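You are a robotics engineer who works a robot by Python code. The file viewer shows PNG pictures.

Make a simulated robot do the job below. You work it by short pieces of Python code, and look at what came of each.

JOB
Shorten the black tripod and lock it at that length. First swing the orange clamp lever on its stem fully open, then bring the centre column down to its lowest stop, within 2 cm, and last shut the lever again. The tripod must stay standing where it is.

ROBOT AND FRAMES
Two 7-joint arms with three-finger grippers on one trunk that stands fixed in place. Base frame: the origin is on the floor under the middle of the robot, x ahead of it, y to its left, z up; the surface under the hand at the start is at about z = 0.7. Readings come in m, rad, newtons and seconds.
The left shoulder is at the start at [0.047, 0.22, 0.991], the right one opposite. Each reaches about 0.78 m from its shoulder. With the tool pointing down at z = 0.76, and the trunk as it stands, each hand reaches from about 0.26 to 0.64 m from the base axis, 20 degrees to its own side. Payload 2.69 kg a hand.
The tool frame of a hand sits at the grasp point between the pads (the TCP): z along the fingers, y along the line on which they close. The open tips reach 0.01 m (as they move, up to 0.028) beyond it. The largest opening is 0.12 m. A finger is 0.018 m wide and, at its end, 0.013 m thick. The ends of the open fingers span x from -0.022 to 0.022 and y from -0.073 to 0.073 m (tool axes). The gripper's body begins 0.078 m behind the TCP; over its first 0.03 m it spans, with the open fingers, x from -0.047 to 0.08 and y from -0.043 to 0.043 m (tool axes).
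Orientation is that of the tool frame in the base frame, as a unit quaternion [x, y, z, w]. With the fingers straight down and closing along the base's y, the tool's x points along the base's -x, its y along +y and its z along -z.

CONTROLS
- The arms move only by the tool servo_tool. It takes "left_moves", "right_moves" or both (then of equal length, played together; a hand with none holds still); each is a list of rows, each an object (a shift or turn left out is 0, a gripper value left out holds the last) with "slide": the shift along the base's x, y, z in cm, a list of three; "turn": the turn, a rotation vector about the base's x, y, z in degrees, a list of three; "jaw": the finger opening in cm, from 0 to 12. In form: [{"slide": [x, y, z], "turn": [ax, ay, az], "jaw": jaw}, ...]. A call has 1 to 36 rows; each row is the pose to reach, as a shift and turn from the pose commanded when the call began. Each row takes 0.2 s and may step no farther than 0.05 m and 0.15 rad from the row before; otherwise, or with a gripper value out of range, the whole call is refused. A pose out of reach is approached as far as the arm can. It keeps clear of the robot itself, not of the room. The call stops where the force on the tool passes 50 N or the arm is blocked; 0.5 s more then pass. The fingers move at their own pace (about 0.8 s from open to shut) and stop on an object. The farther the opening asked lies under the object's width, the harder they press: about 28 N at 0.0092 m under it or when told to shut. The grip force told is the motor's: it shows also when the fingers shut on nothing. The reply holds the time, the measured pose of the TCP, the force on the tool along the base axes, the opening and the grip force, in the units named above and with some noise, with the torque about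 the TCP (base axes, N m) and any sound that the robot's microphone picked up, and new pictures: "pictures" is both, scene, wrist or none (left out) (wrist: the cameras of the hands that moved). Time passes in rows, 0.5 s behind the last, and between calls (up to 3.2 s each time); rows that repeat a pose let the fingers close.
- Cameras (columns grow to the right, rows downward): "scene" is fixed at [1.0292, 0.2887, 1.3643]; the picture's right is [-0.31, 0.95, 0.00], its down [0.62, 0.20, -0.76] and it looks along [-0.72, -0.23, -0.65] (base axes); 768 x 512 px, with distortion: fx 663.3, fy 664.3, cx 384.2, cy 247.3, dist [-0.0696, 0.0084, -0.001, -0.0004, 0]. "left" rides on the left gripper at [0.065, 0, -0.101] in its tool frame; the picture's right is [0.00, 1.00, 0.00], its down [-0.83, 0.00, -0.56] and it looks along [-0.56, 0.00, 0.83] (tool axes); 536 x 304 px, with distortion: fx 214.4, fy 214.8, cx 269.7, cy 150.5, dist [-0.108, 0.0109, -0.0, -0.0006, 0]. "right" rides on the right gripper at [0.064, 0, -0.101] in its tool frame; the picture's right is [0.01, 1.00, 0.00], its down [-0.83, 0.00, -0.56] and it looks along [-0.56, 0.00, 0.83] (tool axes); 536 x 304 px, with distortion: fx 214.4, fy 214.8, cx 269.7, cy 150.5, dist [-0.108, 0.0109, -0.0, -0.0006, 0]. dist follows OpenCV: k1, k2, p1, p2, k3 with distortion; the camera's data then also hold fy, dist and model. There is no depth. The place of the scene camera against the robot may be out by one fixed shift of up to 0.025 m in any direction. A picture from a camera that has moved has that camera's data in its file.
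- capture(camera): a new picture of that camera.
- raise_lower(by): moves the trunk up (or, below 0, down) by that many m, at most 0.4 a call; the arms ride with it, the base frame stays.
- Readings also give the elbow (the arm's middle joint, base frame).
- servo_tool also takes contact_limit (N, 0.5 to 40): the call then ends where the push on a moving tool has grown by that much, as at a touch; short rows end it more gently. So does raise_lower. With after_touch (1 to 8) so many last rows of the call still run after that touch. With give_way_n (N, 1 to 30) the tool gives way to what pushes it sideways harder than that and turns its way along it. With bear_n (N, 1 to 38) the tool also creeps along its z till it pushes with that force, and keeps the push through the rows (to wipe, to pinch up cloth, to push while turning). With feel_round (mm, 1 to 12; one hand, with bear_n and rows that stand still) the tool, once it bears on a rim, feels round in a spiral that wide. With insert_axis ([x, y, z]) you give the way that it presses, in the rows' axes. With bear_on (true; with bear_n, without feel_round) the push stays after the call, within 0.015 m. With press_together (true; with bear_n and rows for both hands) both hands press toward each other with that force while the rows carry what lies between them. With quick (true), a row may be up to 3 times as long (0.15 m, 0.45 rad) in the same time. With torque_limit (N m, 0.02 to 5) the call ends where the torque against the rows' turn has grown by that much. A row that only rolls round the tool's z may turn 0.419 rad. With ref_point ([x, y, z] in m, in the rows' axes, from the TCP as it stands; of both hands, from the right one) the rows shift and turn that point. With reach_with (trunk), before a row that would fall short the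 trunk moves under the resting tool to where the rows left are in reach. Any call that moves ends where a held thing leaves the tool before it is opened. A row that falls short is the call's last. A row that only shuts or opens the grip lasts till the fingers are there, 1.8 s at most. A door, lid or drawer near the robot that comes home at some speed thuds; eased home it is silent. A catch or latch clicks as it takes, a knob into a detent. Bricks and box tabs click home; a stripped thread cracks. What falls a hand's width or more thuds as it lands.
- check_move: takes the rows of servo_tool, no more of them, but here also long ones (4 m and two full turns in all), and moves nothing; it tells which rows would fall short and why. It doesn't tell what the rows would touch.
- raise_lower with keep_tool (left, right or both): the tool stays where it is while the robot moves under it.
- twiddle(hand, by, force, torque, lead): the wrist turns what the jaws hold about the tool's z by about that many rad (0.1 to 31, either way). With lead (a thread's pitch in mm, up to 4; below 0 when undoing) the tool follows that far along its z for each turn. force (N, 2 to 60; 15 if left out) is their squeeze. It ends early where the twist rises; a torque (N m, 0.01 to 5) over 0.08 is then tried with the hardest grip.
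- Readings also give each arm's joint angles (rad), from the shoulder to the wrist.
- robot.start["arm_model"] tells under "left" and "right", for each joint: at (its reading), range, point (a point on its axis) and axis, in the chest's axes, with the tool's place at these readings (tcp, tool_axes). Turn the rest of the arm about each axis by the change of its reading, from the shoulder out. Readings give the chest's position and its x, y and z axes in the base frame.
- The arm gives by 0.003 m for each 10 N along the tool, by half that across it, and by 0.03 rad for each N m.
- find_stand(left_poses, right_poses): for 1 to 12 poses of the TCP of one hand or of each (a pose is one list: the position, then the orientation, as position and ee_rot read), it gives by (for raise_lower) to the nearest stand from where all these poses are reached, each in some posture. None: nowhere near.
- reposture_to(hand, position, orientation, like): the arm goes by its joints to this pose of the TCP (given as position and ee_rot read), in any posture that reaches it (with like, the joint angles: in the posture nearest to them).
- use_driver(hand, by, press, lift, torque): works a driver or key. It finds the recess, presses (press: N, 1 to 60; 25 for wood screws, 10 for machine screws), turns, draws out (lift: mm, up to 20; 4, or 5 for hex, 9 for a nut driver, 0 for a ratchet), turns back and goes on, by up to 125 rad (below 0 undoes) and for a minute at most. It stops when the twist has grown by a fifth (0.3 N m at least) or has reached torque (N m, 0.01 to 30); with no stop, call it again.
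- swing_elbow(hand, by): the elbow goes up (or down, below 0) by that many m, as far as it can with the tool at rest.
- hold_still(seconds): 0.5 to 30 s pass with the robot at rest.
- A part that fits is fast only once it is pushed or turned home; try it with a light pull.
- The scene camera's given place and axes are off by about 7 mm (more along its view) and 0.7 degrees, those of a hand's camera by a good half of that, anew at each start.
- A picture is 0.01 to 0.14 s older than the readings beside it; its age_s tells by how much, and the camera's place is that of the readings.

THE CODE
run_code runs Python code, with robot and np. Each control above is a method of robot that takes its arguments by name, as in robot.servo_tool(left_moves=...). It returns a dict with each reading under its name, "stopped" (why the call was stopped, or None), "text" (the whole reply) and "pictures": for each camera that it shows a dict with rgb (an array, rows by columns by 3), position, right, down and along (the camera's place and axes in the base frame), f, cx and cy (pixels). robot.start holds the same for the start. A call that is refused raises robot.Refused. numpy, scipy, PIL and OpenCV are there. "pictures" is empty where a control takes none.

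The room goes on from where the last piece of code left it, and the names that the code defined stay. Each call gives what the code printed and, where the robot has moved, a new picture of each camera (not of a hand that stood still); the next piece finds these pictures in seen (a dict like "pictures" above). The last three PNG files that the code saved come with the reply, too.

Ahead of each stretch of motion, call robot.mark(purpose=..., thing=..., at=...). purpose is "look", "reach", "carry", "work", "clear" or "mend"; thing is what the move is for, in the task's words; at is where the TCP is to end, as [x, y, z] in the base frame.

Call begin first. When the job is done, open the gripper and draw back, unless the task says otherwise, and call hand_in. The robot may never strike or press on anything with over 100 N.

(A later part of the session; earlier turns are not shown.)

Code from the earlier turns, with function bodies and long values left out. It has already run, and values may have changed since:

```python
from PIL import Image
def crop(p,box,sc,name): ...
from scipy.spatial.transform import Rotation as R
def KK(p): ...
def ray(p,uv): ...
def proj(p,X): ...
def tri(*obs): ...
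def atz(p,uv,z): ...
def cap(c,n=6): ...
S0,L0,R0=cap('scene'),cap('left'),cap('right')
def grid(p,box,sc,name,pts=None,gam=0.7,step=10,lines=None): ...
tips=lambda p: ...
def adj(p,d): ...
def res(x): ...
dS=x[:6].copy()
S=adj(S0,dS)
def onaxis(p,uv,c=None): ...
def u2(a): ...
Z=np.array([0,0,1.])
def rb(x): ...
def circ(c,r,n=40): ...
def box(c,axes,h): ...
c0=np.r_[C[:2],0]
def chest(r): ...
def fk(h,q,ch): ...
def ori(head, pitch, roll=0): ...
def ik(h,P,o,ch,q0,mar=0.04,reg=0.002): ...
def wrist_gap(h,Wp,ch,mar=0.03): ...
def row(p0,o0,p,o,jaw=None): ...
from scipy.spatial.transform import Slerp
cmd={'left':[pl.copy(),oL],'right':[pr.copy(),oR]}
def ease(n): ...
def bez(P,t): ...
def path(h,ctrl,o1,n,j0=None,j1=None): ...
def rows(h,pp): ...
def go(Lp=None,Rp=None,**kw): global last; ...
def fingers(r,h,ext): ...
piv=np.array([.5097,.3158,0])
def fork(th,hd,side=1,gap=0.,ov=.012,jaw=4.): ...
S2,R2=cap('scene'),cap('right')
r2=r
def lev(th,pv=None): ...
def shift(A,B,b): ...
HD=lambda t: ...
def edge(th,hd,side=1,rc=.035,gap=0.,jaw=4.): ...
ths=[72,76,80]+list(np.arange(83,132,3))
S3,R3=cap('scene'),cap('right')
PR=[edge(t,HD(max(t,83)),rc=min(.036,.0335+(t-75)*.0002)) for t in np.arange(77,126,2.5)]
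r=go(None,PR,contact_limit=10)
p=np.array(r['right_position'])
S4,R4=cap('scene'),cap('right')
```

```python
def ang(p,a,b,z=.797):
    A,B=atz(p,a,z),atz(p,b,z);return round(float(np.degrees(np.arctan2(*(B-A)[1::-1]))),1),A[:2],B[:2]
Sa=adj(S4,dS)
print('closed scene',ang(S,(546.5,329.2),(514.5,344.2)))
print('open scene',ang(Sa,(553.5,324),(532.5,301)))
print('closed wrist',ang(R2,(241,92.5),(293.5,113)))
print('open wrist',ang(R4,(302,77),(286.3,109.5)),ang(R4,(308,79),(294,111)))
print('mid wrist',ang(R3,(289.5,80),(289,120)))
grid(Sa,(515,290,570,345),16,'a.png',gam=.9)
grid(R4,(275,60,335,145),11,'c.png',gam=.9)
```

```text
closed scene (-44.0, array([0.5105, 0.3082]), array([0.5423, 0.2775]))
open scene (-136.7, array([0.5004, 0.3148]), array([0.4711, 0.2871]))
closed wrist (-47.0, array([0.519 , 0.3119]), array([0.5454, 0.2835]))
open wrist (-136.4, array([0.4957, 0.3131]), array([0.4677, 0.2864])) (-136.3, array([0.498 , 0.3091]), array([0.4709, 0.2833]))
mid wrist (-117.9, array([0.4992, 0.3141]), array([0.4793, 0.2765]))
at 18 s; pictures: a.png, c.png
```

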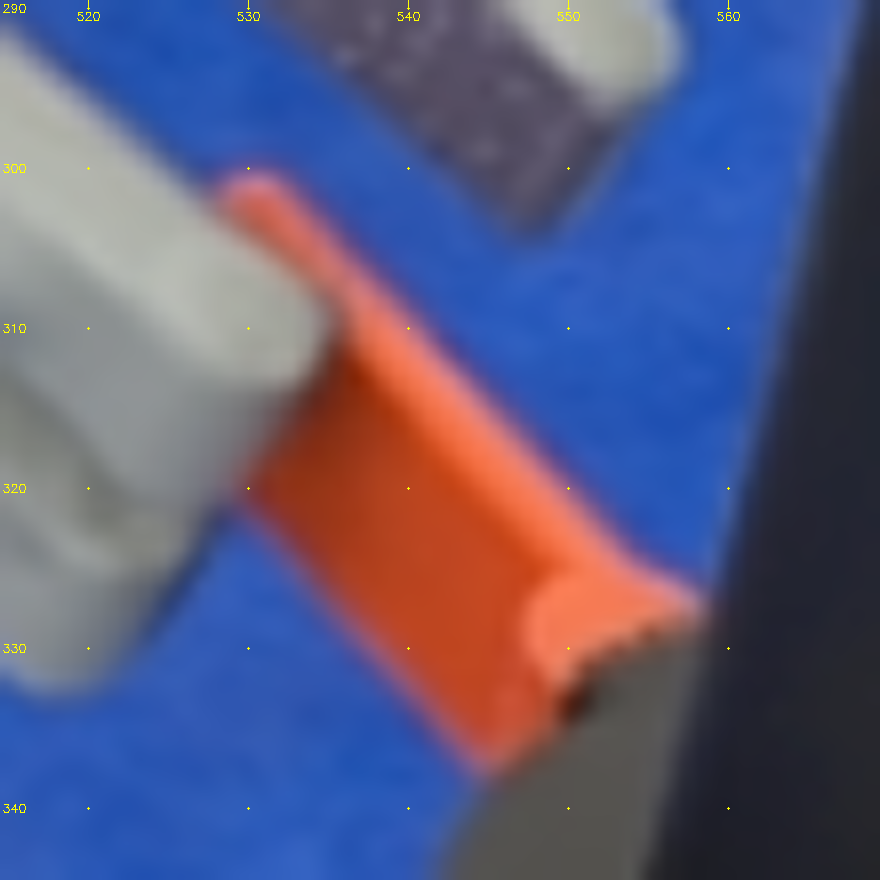

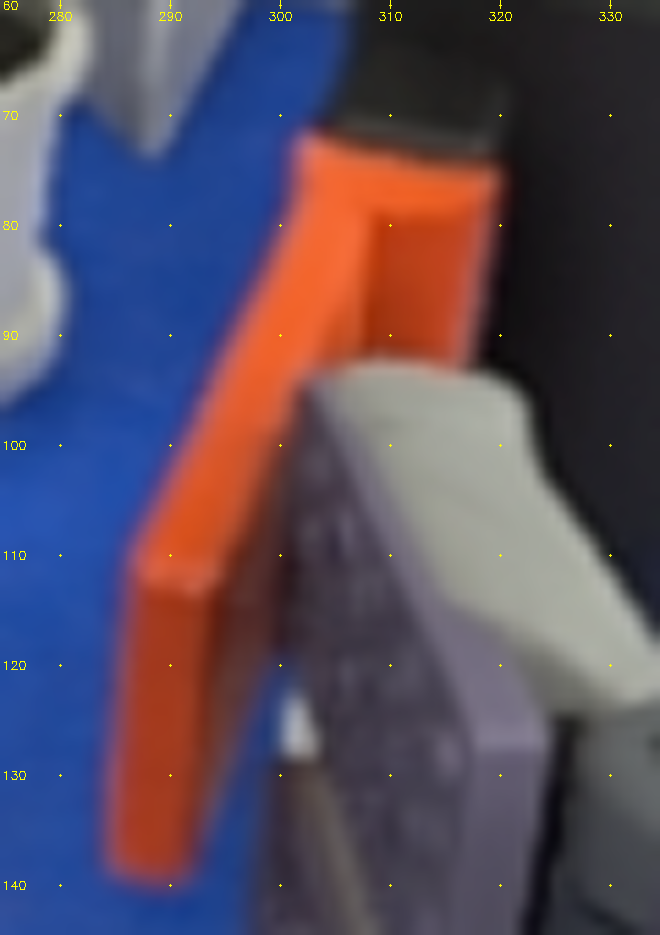

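```python
p0,o0=cmd['right']
PR=[(p0+.035*(u2(-137-d)-u2(-137)),o0,4.) for d in np.arange(2.5,26,2.5)]
robot.mark(purpose='work',thing='orange clamp lever',at=[float(v) for v in PR[1][0]])
r=go(None,PR,contact_limit=12)
S5,R5=cap('scene'),cap('right');r5=r
print('collar shift px',shift(S0,S5,(545,350,600,420)))
grid(adj(S5,dS),(515,290,570,345),16,'a.png',gam=.9)
grid(R5,(275,60,335,145),11,'c.png',gam=.9)
```

```text
time_s: 20.3
left_position: [0.5422, 0.3352, 0.9967]
left_ee_rot: [0.396, 0.906, -0.06, 0.138]
left_contact_force: [-2.1, 1.8, 0.2]
left_torque: [-0.16, -0.01, -0.1]
left_width: 0.0501
left_grip_force: 27.0
left_joint angles: [2.674, -0.073, -1.04, 0.937, 1.072, -1.642, -1.511]
left_elbow: [0.2853, 0.2234, 1.1587]
right_position: [0.4498, 0.2815, 0.7842]
right_ee_rot: [0.678, 0.411, 0.52, -0.318]
right_contact_force: [1.6, -0.4, -0.3]
right_torque: [0.01, 0.02, -0.07]
right_width: 0.0395
right_grip_force: 1.9
right_joint angles: [2.018, -0.206, 1.002, 1.426, 2.789, -0.545, -0.89]
right_elbow: [0.3281, -0.1357, 0.9833]
right joints allow a turn about the tool's z of: [4.189, -0.698]
trunk travel left (down, up): [-0.361, 0.077]
chest position: [0.0296, -0.0015, 0.9993]
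chest axes: [[0.9114, 0.0, -0.4115], [0.0, 1.0, -0.0001], [0.4115, 0.0001, 0.9114]]
stopped in row 9 (right hand): the force on the tool changed by as much as was asked; the commanded pose now lies on the row's line, as far along as the tool got
collar shift px [ 3.3419 -1.5598]
at 20 s; pictures: scene, right, left, a.png, c.png
```

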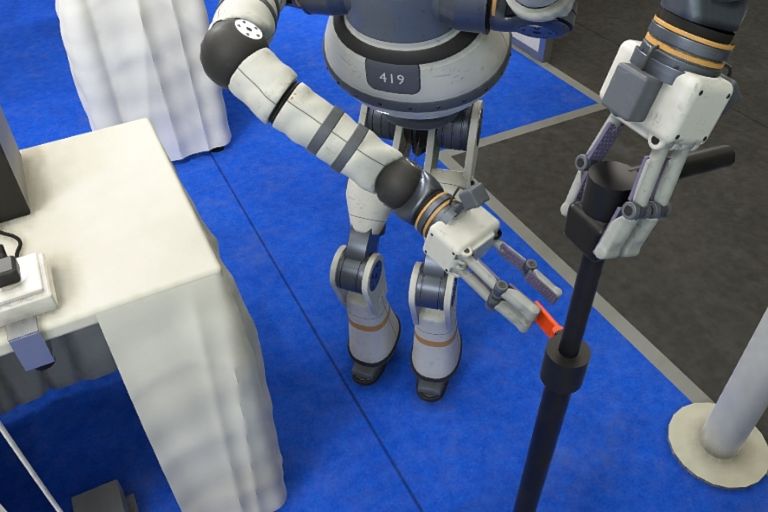

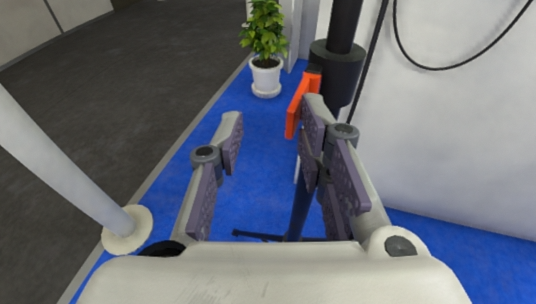

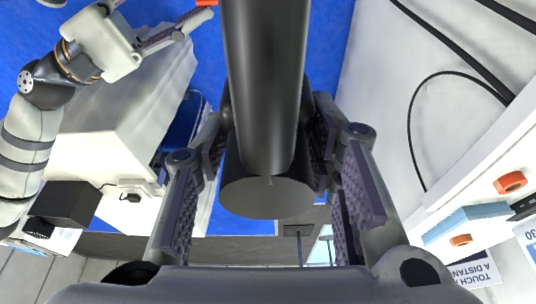

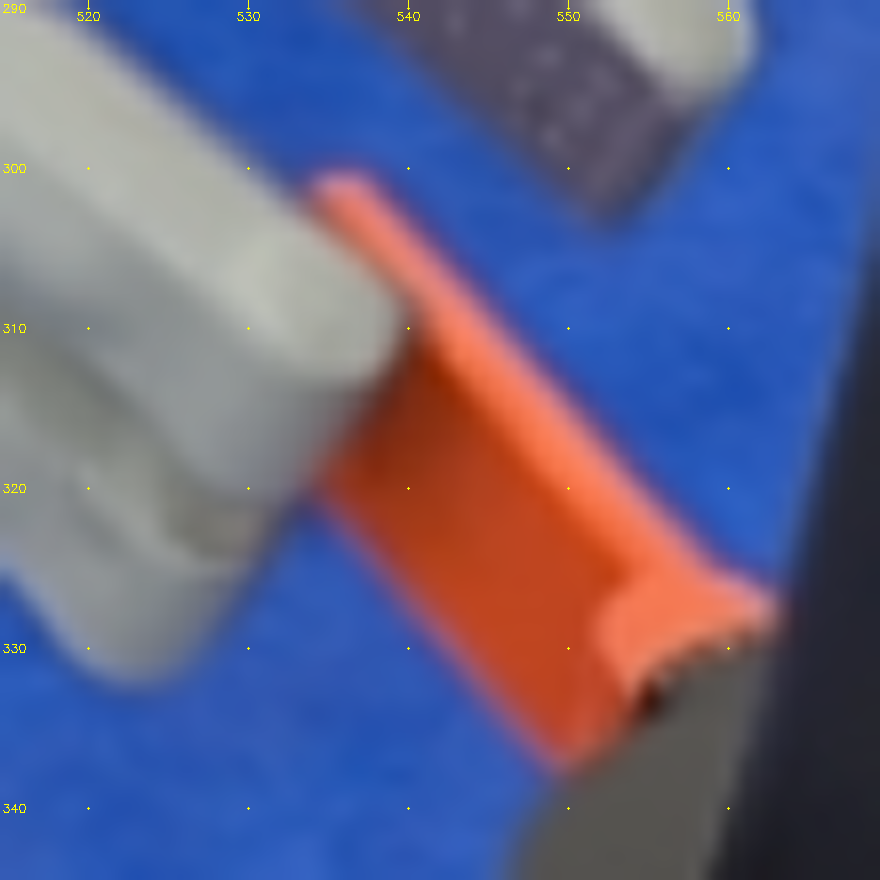

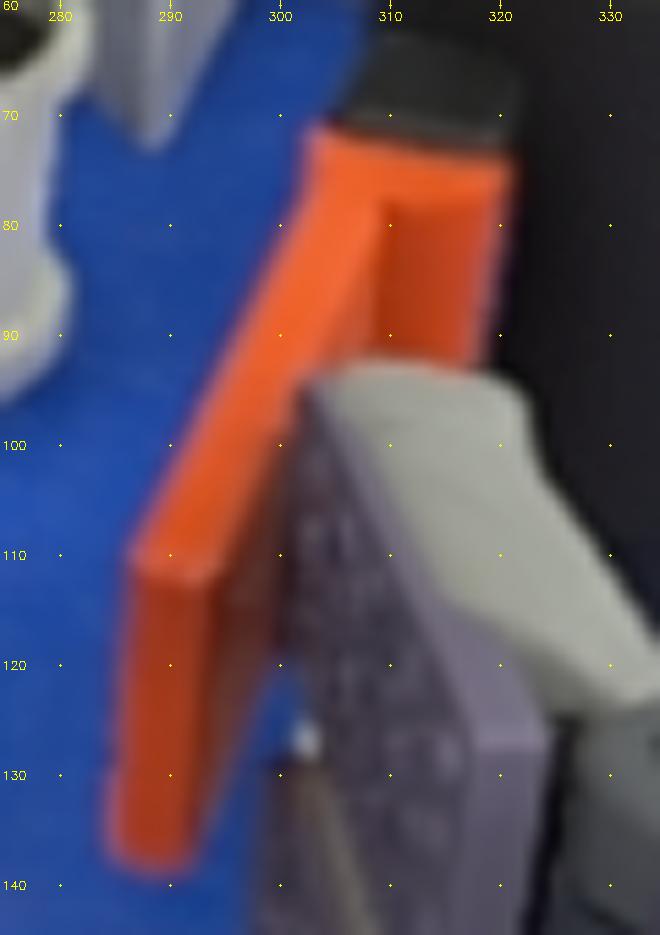

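```python
cmd['left']=[np.array(r['left_position']),R.from_quat(r['left_ee_rot'])]
p0,o0=cmd['left'];xy=np.array([.5448,.3316]);oN=R.from_quat(r2['left_ee_rot']);sl=Slerp([0,1],R.concatenate([o0,oN]))
q0,oq=cmd['right'];q1=q0-u2(64+90)*.017;q1[2]=.7865
PL=[];PR=[];dz=0
for i in range(1,27):
    a=min(1,i/4);dz+=min(.005,.001*i)
    PL.append((np.r_[p0[:2]+(xy-p0[:2])*a,p0[2]-dz],sl(a),None));PR.append((q0+(q1-q0)*min(1,i/5),oq,None))
robot.mark(purpose='work',thing='centre column',at=[.5448,.3316,.845])
r=go(PL,PR,contact_limit=14)
```

```text
time_s: 25.9
left_position: [0.545, 0.3316, 0.8773]
left_ee_rot: [0.388, 0.909, -0.059, 0.141]
left_contact_force: [-3.7, 0.1, 0.2]
left_torque: [0.07, 0.08, 0.01]
left_width: 0.0501
left_grip_force: 27.2
left_joint angles: [2.559, -0.152, -0.942, 1.246, 1.166, -1.354, -1.696]
left_elbow: [0.3031, 0.1965, 1.1324]
right_position: [0.4629, 0.2735, 0.7864]
right_ee_rot: [0.677, 0.417, 0.517, -0.317]
right_contact_force: [0.6, -0.4, 0.1]
right_torque: [-0.01, 0.0, -0.04]
right_width: 0.0392
right_grip_force: 0.0
right_joint angles: [2.016, -0.175, 1.009, 1.405, 2.744, -0.485, -0.871]
right_elbow: [0.3286, -0.1444, 0.9821]
left joints allow a turn about the tool's z of: [1.396, -4.712]
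right joints allow a turn about the tool's z of: [4.189, -0.873]
trunk travel left (down, up): [-0.361, 0.077]
chest position: [0.0278, -0.0001, 1.0003]
chest axes: [[0.9121, -0.0001, -0.41], [0.0, 1.0, -0.0002], [0.41, 0.0002, 0.9121]]
at 26 s; pictures: scene, right, left
```

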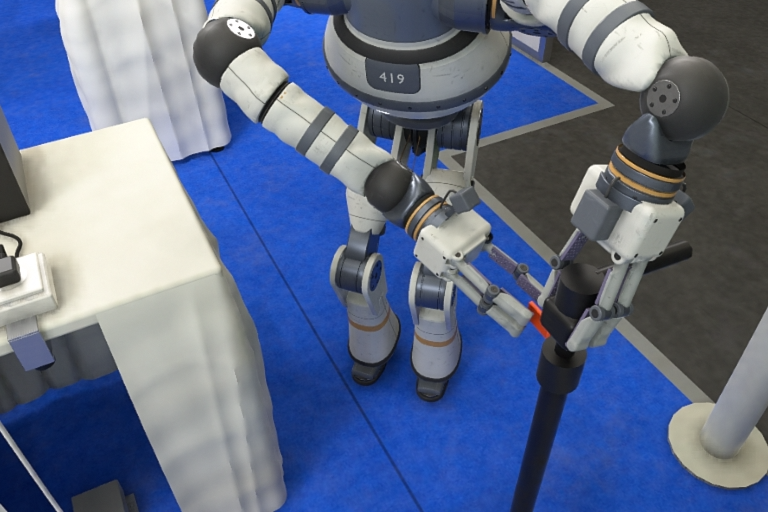

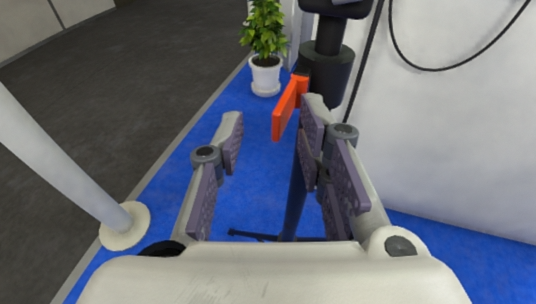

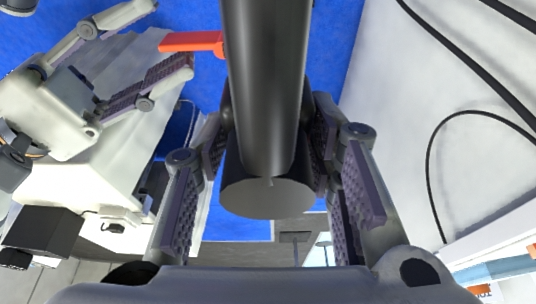

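```python
print('stem shift px',shift(S0,cap('scene',3),(510,400,580,500)))
p0,o0=cmd['left']
PL=[(p0+np.array([-.001,0,0])*min(1,i/4)-Z*.0025*i,o0,None) for i in range(1,19)]
robot.mark(purpose='work',thing='centre column',at=[.5438,.3316,.843])
r=go(PL,None,contact_limit=12)
S6,R6,L6=cap('scene'),cap('right'),cap('left');r6=r
print('stem shift px',shift(S0,S6,(510,400,580,500)))
grid(adj(S6,dS),(470,260,630,410),6,'a.png',gam=.6)
grid(R6,(200,0,390,170),5,'c.png',gam=.6)
```

```text
stem shift px [-0.5885 -0.1889]
time_s: 29.4
left_position: [0.5424, 0.3295, 0.8499]
left_ee_rot: [0.388, 0.909, -0.058, 0.142]
left_contact_force: [-5.2, -0.1, 1.8]
left_torque: [0.05, 0.04, 0.03]
left_width: 0.0501
left_grip_force: 26.6
left_joint angles: [2.524, -0.161, -0.925, 1.295, 1.204, -1.302, -1.745]
left_elbow: [0.305, 0.1963, 1.1221]
right_position: [0.4625, 0.2733, 0.7867]
right_ee_rot: [0.676, 0.417, 0.517, -0.318]
right_contact_force: [0.8, -0.7, -0.9]
right_torque: [0.0, 0.02, -0.02]
right_width: 0.0392
right_grip_force: 0.0
right_joint angles: [2.018, -0.175, 1.009, 1.407, 2.745, -0.487, -0.871]
right_elbow: [0.3286, -0.1444, 0.9821]
left joints allow a turn about the tool's z of: [2.269, -4.712]
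trunk travel left (down, up): [-0.361, 0.077]
chest position: [0.0274, -0.0004, 1.0]
chest axes: [[0.9119, 0.0001, -0.4103], [0.0, 1.0, 0.0001], [0.4103, -0.0001, 0.9119]]
stopped in row 15 (left hand): the force on the tool changed by as much as was asked; the commanded pose now lies on the row's line, as far along as the tool got
stem shift px [-0.9435 -0.6603]
at 29 s; pictures: scene, left, a.png, c.png
```

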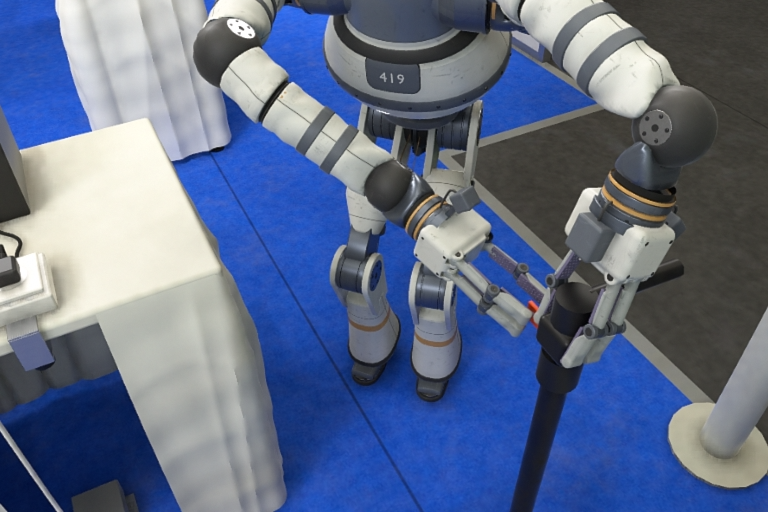

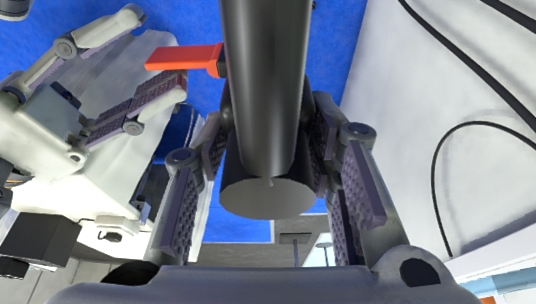

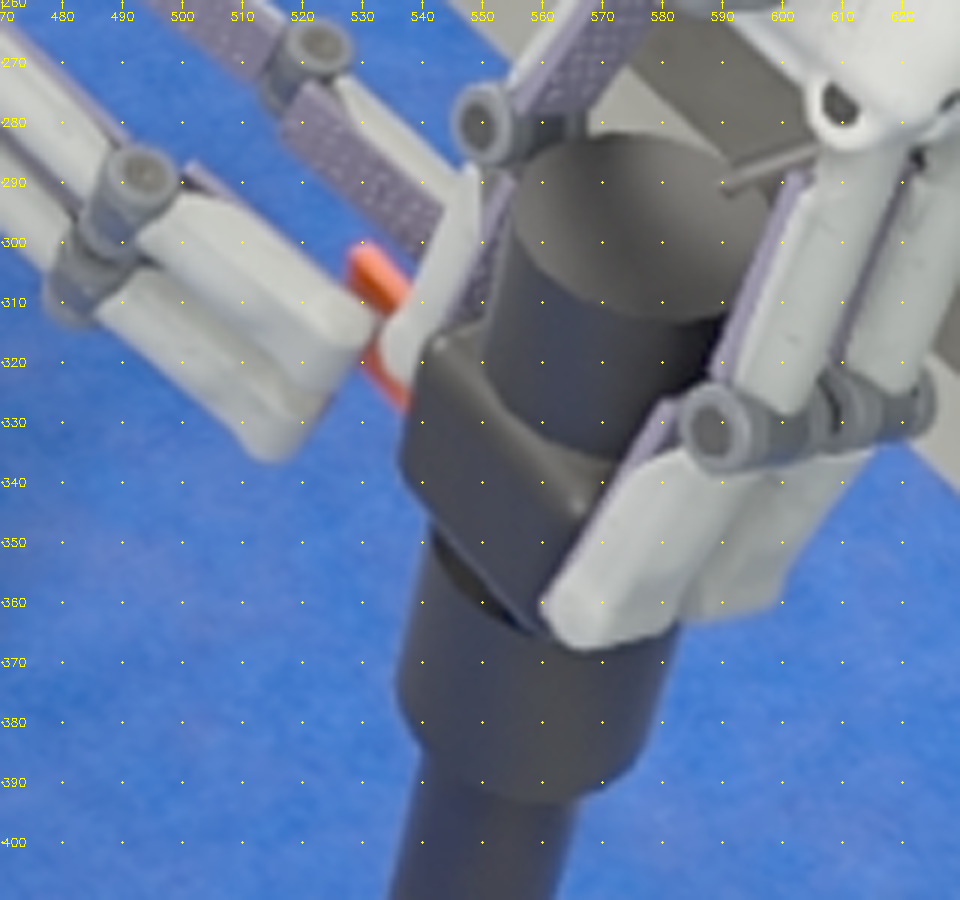

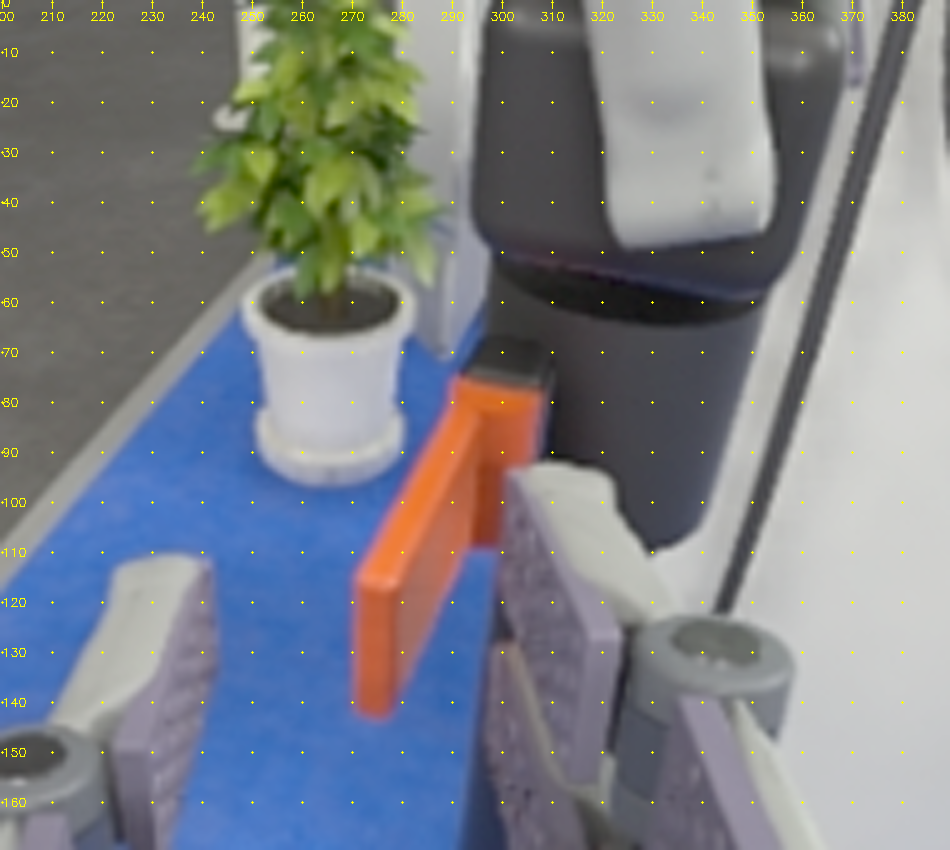

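```python
cmd['left']=[np.array(r['left_position']),R.from_quat(r['left_ee_rot'])]
cmd['right']=[np.array(r['right_position']),R.from_quat(r['right_ee_rot'])]
pv=np.array([.5103,.3172,0])
def shut(th,gap=0.):
    hd=74-.11*th;d=u2(-47-th);nout=u2(-137-th)
    if th>133-hd: E=pv+.05*d+(.0045+gap)*nout+.012*u2(hd)
    else: E=pv+.038*d+(.0045+gap)*nout
    return (E-.0196*u2(hd+90)-.0275*u2(hd)+Z*.7865,ori(hd,15,180),None)
a=shut(90);p0,o0=cmd['right']
PR=[(p0+(a[0]-p0)*t,o0,None) for t in(.25,.5,.75)]+[shut(t) for t in(90,85,80,74,68,62,56,50,44,38,32,26,20,15,10)]
print(p0,[q[0].round(4) for q in PR[3::3]]);print(robot.check_move(right_moves=rows('right',PR+[shut(-10)]))['text'])
robot.mark(purpose='work',thing='orange clamp lever',at=[float(v) for v in shut(0)[0]])
r=go(None,PR,contact_limit=14)
S7,R7,L7=cap('scene'),cap('right'),cap('left');r7=r
print('stem shift px',shift(S0,S7,(510,400,580,500)))
grid(L7,(130,0,280,150),6,'a.png',gam=.8)
grid(R7,(200,20,350,170),6,'c.png',gam=.7)
```

```text
[0.4625 0.2733 0.7867] [array([0.4815, 0.2639, 0.7865]), array([0.4922, 0.2545, 0.7865]), array([0.5051, 0.2483, 0.7865]), array([0.518 , 0.2464, 0.7865]), array([0.531 , 0.2482, 0.7865])]
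every row is in reach
time_s: 33.4
left_position: [0.5441, 0.33, 0.8508]
left_ee_rot: [0.385, 0.91, -0.059, 0.142]
left_contact_force: [-1.8, 0.9, 2.1]
left_torque: [-0.04, 0.03, 0.14]
left_width: 0.0501
left_grip_force: 26.4
left_joint angles: [2.522, -0.157, -0.925, 1.288, 1.204, -1.302, -1.737]
left_elbow: [0.3074, 0.1968, 1.1252]
right_position: [0.5356, 0.2506, 0.7866]
right_ee_rot: [0.637, 0.473, 0.49, -0.362]
right_contact_force: [-2.1, -1.4, -1.4]
right_torque: [-0.03, -0.03, 0.15]
right_width: 0.0396
right_grip_force: 1.8
right_joint angles: [1.609, -0.086, 1.672, 0.941, 2.19, 0.278, -1.058]
right_elbow: [0.3151, -0.168, 0.8851]
right joints allow a turn about the tool's z of: [4.363, -2.094]
trunk travel left (down, up): [-0.361, 0.077]
chest position: [0.0275, -0.0003, 1.0001]
chest axes: [[0.912, 0.0, -0.4102], [0.0, 1.0, 0.0], [0.4102, 0.0, 0.912]]
stem shift px [-0.8983 -0.9618]
at 33 s; pictures: scene, right, a.png, c.png
```

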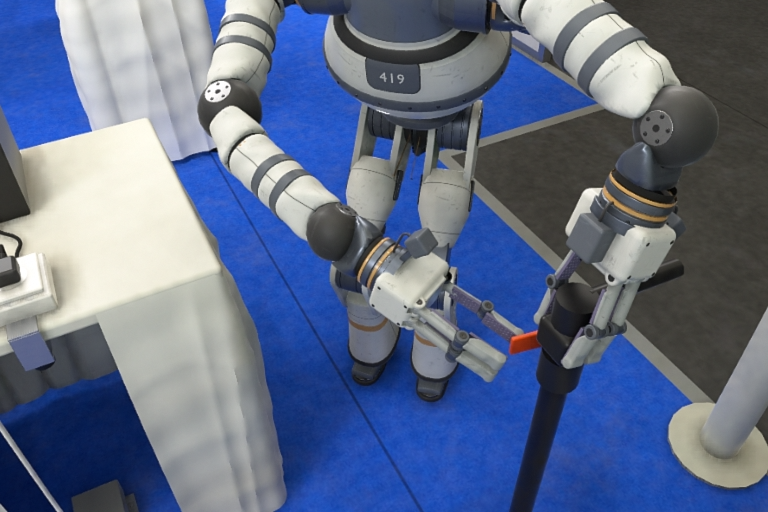

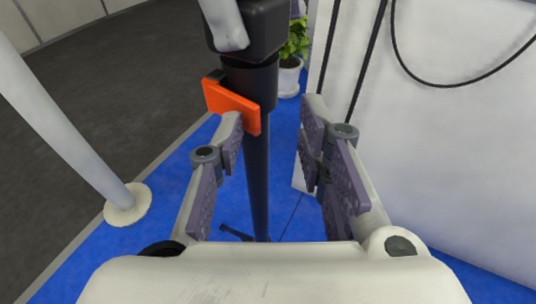

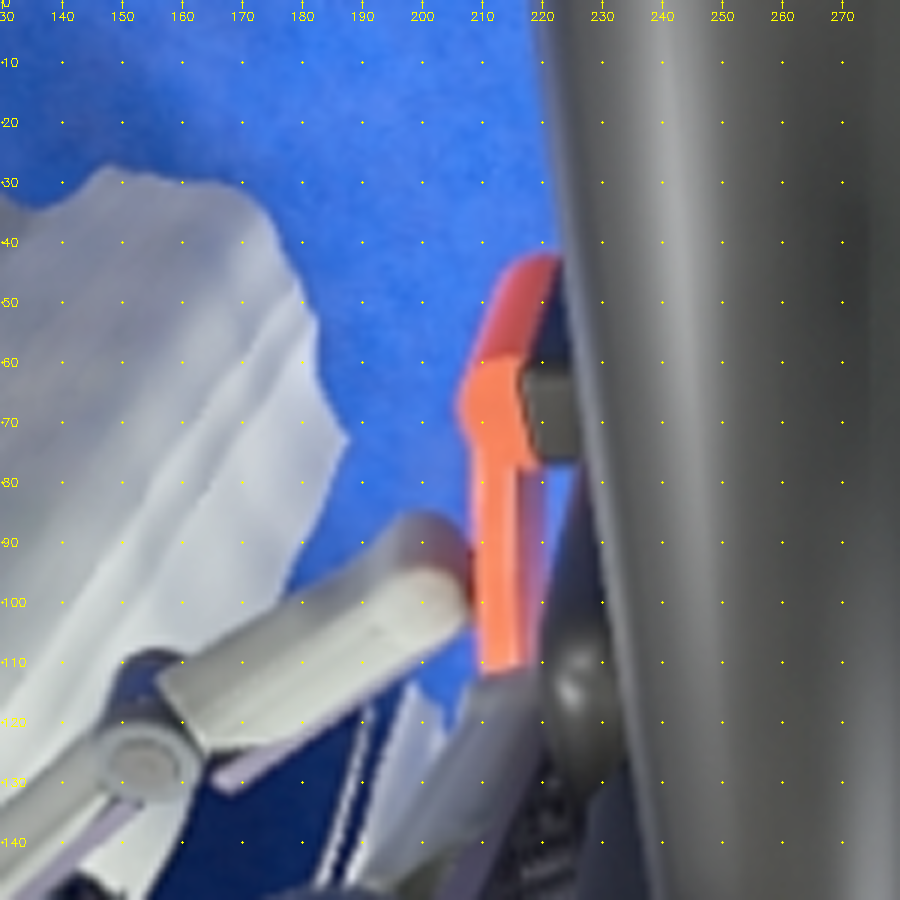

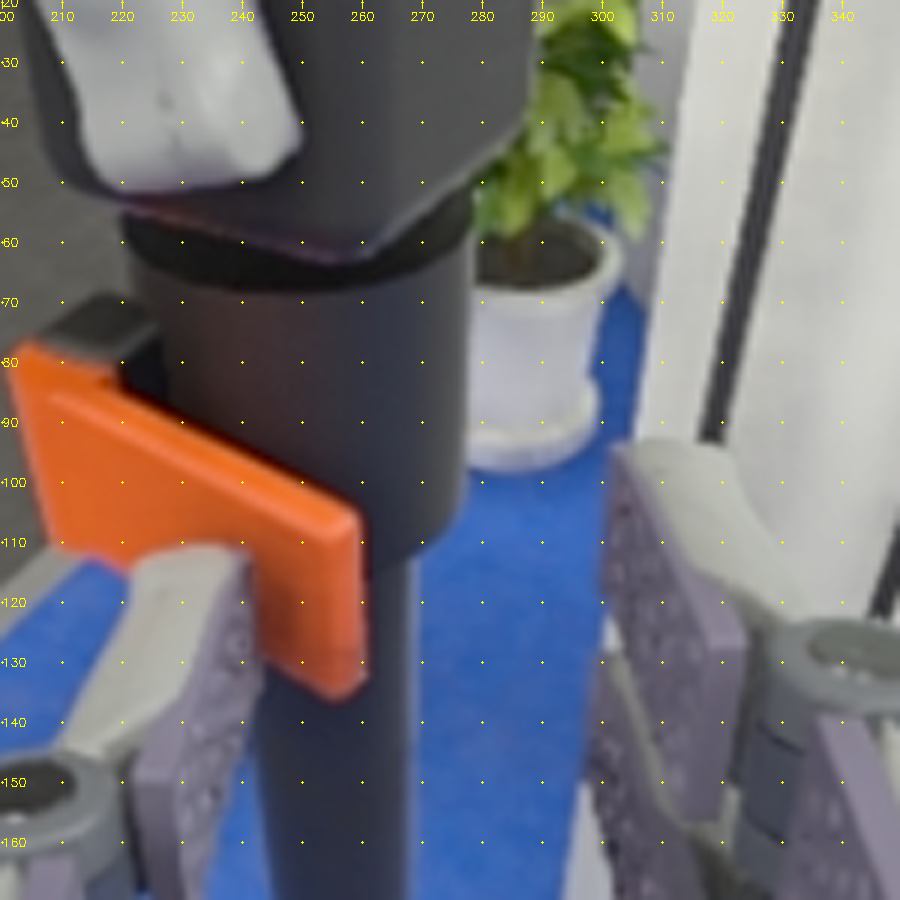

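```python
print('now',ang(R7,(219,83.5),(259.5,105)))
PR=[shut(t) for t in np.arange(8,-17,-2.)]
robot.mark(purpose='work',thing='orange clamp lever',at=[float(v) for v in shut(-2)[0]])
r=go(None,PR,contact_limit=10)
S8,R8,L8=cap('scene'),cap('right'),cap('left');r8=r
print('stem shift px',shift(S0,S8,(510,400,580,500)))
grid(L8,(130,0,280,150),6,'a.png',gam=.8)
grid(R8,(190,20,340,170),6,'c.png',gam=.7)
grid(S0,(500,315,560,375),10,'t0.png',gam=.8);grid(S8,(500,315,560,375),10,'t1.png',gam=.8)
Image.fromarray(np.hstack([np.array(Image.open(n)) for n in('t0.png','t1.png')])).save('b.png')
import os;os.remove('t0.png');os.remove('t1.png')
```

```text
now (-57.3, array([0.5167, 0.3065]), array([0.5369, 0.2749]))
time_s: 35.9
left_position: [0.5442, 0.3321, 0.8511]
left_ee_rot: [0.385, 0.91, -0.06, 0.142]
left_contact_force: [-0.6, 2.6, 1.0]
left_torque: [0.05, 0.0, 0.17]
left_width: 0.0501
left_grip_force: 26.5
left_joint angles: [2.52, -0.15, -0.927, 1.278, 1.201, -1.306, -1.733]
left_elbow: [0.3083, 0.1989, 1.122]
right_position: [0.5444, 0.2533, 0.7865]
right_ee_rot: [0.63, 0.484, 0.481, -0.37]
right_contact_force: [-1.6, -3.2, -0.7]
right_torque: [0.04, -0.01, 0.12]
right_width: 0.0396
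right_grip_force: 0.6
right_joint angles: [1.583, -0.152, 1.785, 0.792, 2.213, 0.417, -1.194]
right_elbow: [0.3095, -0.145, 0.8859]
right joints allow a turn about the tool's z of: [4.538, -1.92]
trunk travel left (down, up): [-0.361, 0.077]
chest position: [0.0278, -0.0004, 1.0001]
chest axes: [[0.9118, 0.0, -0.4106], [0.0, 1.0, 0.0001], [0.4106, -0.0001, 0.9118]]
stopped in row 10 (right hand): the force on the tool changed by as much as was asked; the commanded pose now lies on the row's line, as far along as the tool got
stem shift px [ 0.0846 -0.5256]
at 36 s; pictures: scene, right, a.png, c.png, b.png
```

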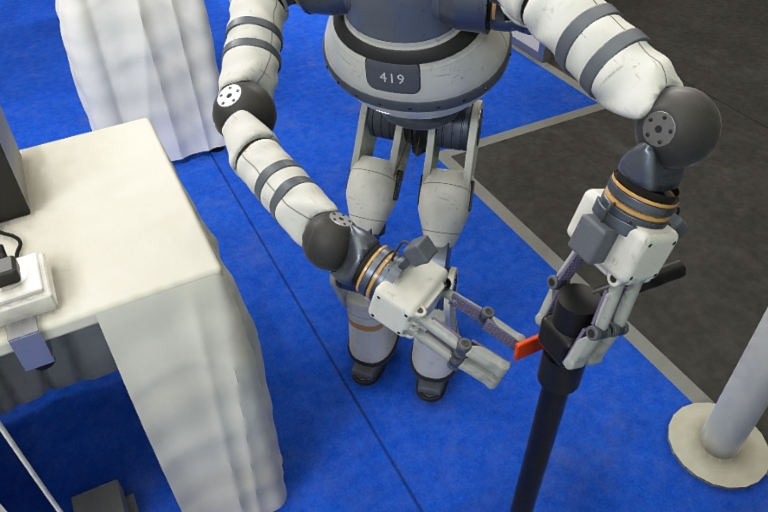

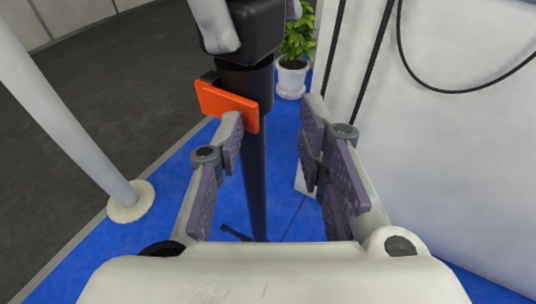

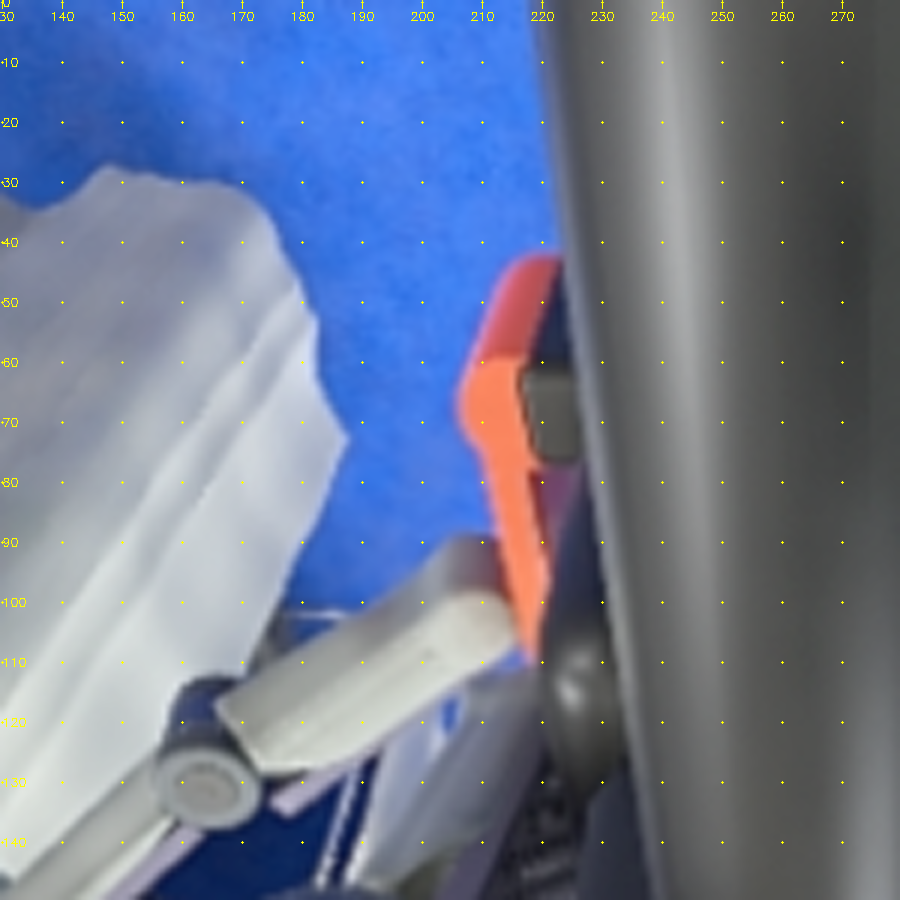

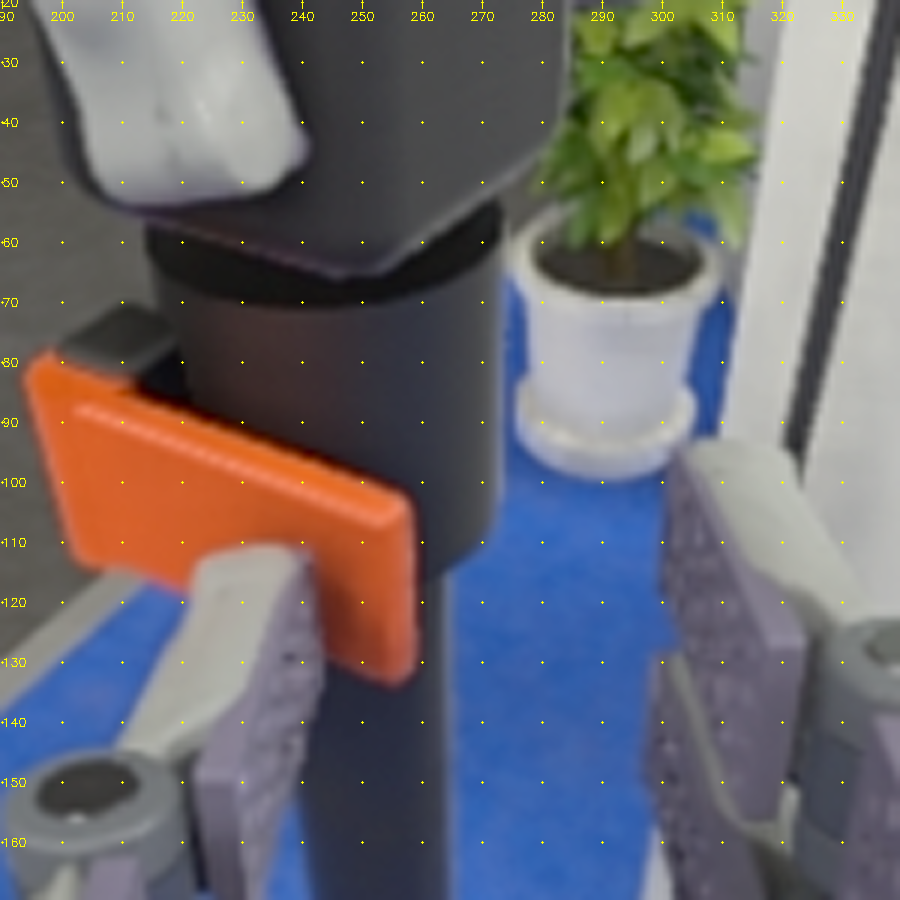

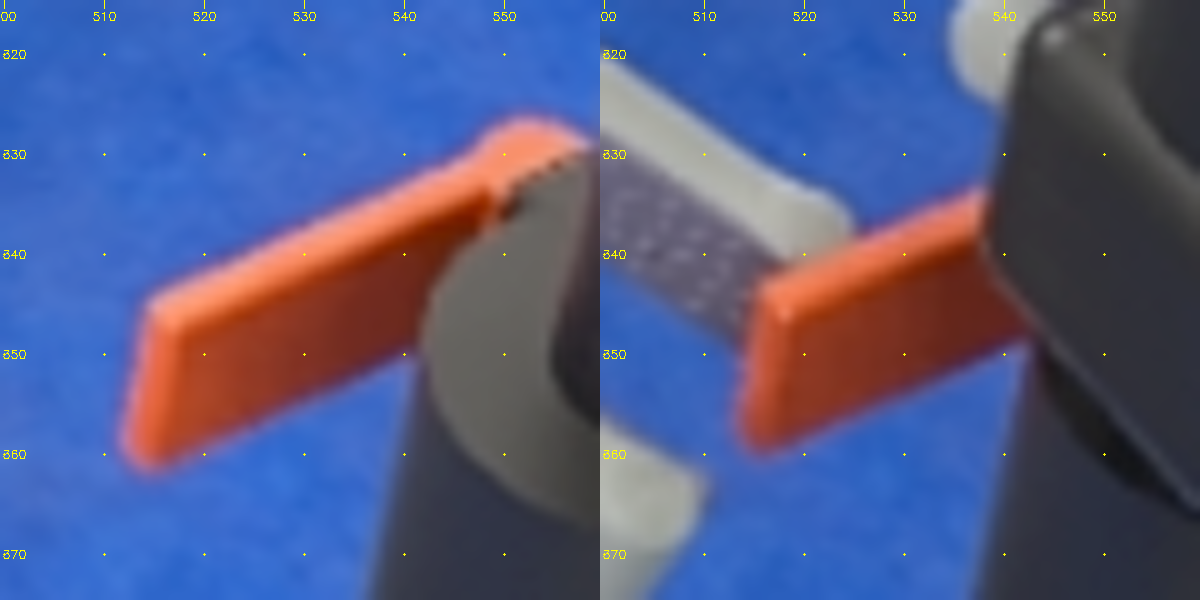

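```python
def edgefit(p,us,vguess,z,sign):
    im=p['rgb'].astype(float);g=im[...,0]-im[...,2];P=[]
    for u in us:
        v=int(round(vguess(u)));vs=np.arange(v-3,v+4);d=np.clip(sign*np.diff(g[vs,u]),0,None)**2
        P.append(atz(p,(u,((vs[:-1]+.5)*d).sum()/d.sum()),z)[:2])
    P=np.array(P);d=np.linalg.svd(P-P.mean(0))[2][0];d*=np.sign(d[0])
    return round(float(np.degrees(np.arctan2(d[1],d[0]))),2)
ln=lambda a,b:(lambda u:a[1]+(u-a[0])*(b[1]-a[1])/(b[0]-a[0]))
print('scene start',edgefit(S,range(519,539),ln((517,361.5),(540,350.3)),.77,-1),'now',edgefit(adj(S8,dS),range(520,540),ln((518,360),(541,349.3)),.77,-1))
print('wrist start',edgefit(R2,range(245,290),ln((241,92.5),(292,112)),.797,1),'now',edgefit(R8,range(215,254),ln((212,84.5),(256,101.5)),.797,1))
```

```text
scene start -44.82 now -45.79
wrist start -45.42 now -45.87
at 36 s; pictures: none, as the robot has not moved
```

```python
for h in('left','right'): cmd[h]=[np.array(r[h+'_position']),R.from_quat(r[h+'_ee_rot'])]
p0,o0=cmd['left'];q0,oq=cmd['right']
pe=np.array([.44,.38,1.01]);qe=np.array([.47,.09,.85])
PL=[(p0,o0,j) for j in(4.8,5.6,7,8.5,10,10)]+path('left',[p0+Z*.08,p0+[-.02,.02,.15],pe],o0,14,10,10)
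PR=path('right',[q0-u2(60)*.07,qe],oq,20)
print(robot.check_move(left_moves=rows('left',PL),right_moves=rows('right',PR))['text'])
robot.mark(purpose='clear',thing='tripod and its orange clamp lever',at=[float(v) for v in pe])
r=go(PL,PR)
S9,R9,L9=cap('scene'),cap('right'),cap('left')
print('stem shift px',shift(S0,S9,(510,400,580,500)),'lever shift px',shift(S0,S9,(505,335,533,368)))
print('lever',edgefit(adj(S9,dS),range(519,538),ln((517,361),(540,350)),.77,-1))
grid(adj(S9,dS),(490,240,700,420),5,'a.png',gam=.6,lines=[circ(c0+Z*(1.031-.15),.022)],step=20)
```

```text
every row is in reach
time_s: 40.3
left_position: [0.441, 0.3804, 1.0091]
left_ee_rot: [0.384, 0.91, -0.06, 0.143]
left_contact_force: [-0.6, -0.3, -0.6]
left_torque: [0.0, 0.02, 0.04]
left_width: 0.0996
left_grip_force: 0.1
left_joint angles: [2.857, -0.148, -1.154, 1.412, 0.991, -1.618, -1.852]
left_elbow: [0.2472, 0.2025, 1.2059]
right_position: [0.4704, 0.0915, 0.851]
right_ee_rot: [0.63, 0.484, 0.482, -0.37]
right_contact_force: [-0.1, 0.4, 0.3]
right_torque: [-0.04, 0.01, -0.02]
right_width: 0.0391
right_grip_force: 0.1
right_joint angles: [1.897, 0.574, 1.405, 1.801, 2.135, 0.094, -0.705]
right_elbow: [0.3058, -0.3558, 0.9628]
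left joints allow a turn about the tool's z of: [1.222, -4.887]
right joints allow a turn about the tool's z of: [4.363, -2.618]
trunk travel left (down, up): [-0.361, 0.077]
chest position: [0.027, -0.0004, 1.001]
chest axes: [[0.9128, 0.0, -0.4085], [0.0, 1.0, 0.0], [0.4085, 0.0, 0.9128]]
stem shift px [-2.011 -1.479] lever shift px [-1.6539 -3.0837]
lever -43.46
at 40 s; pictures: scene, right, left, a.png
```

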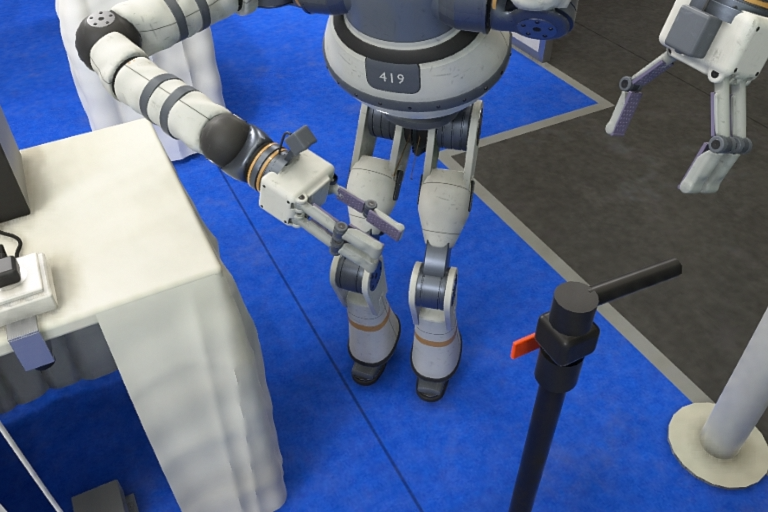

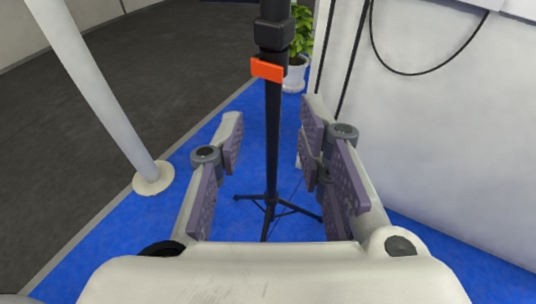

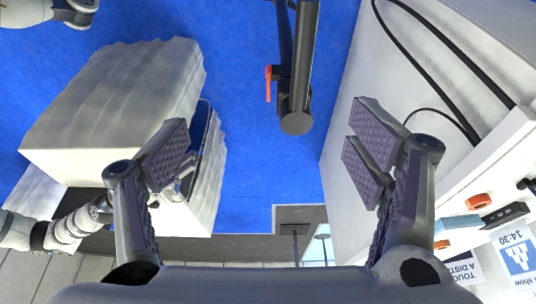

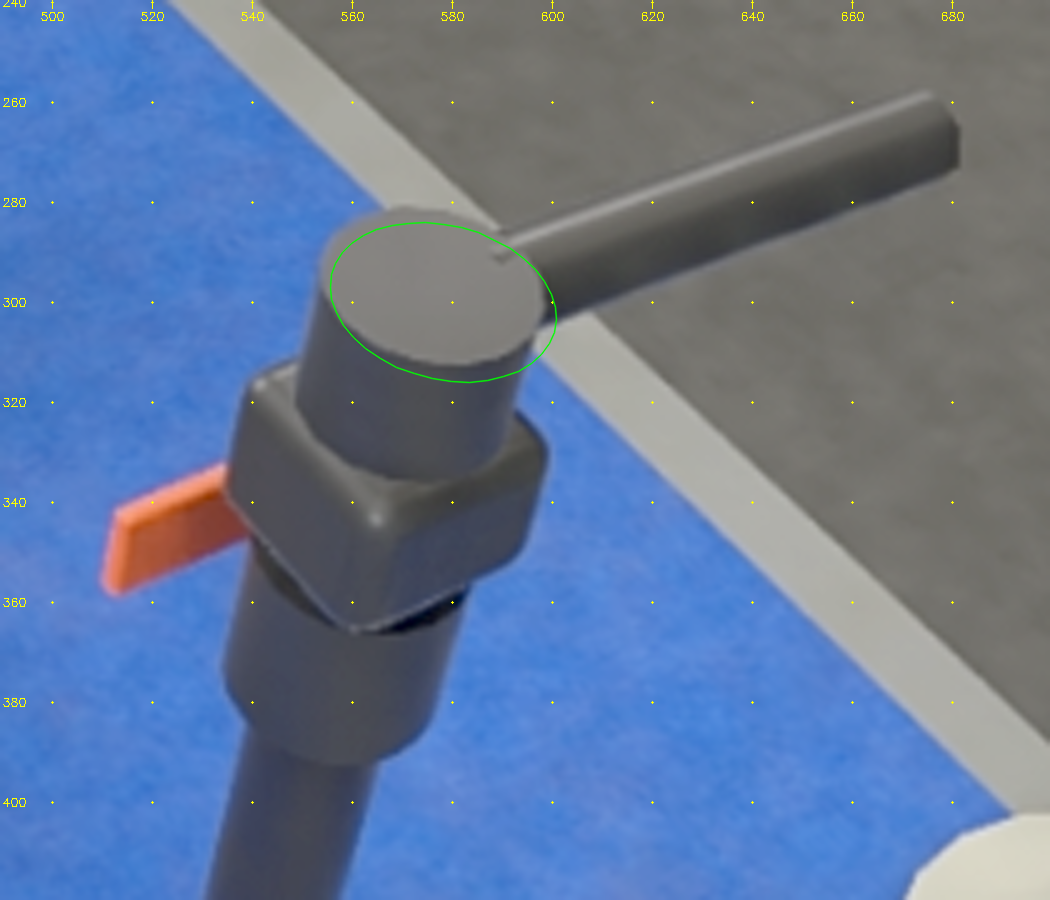

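Request:
hand_in()

```text
Handed in.
```

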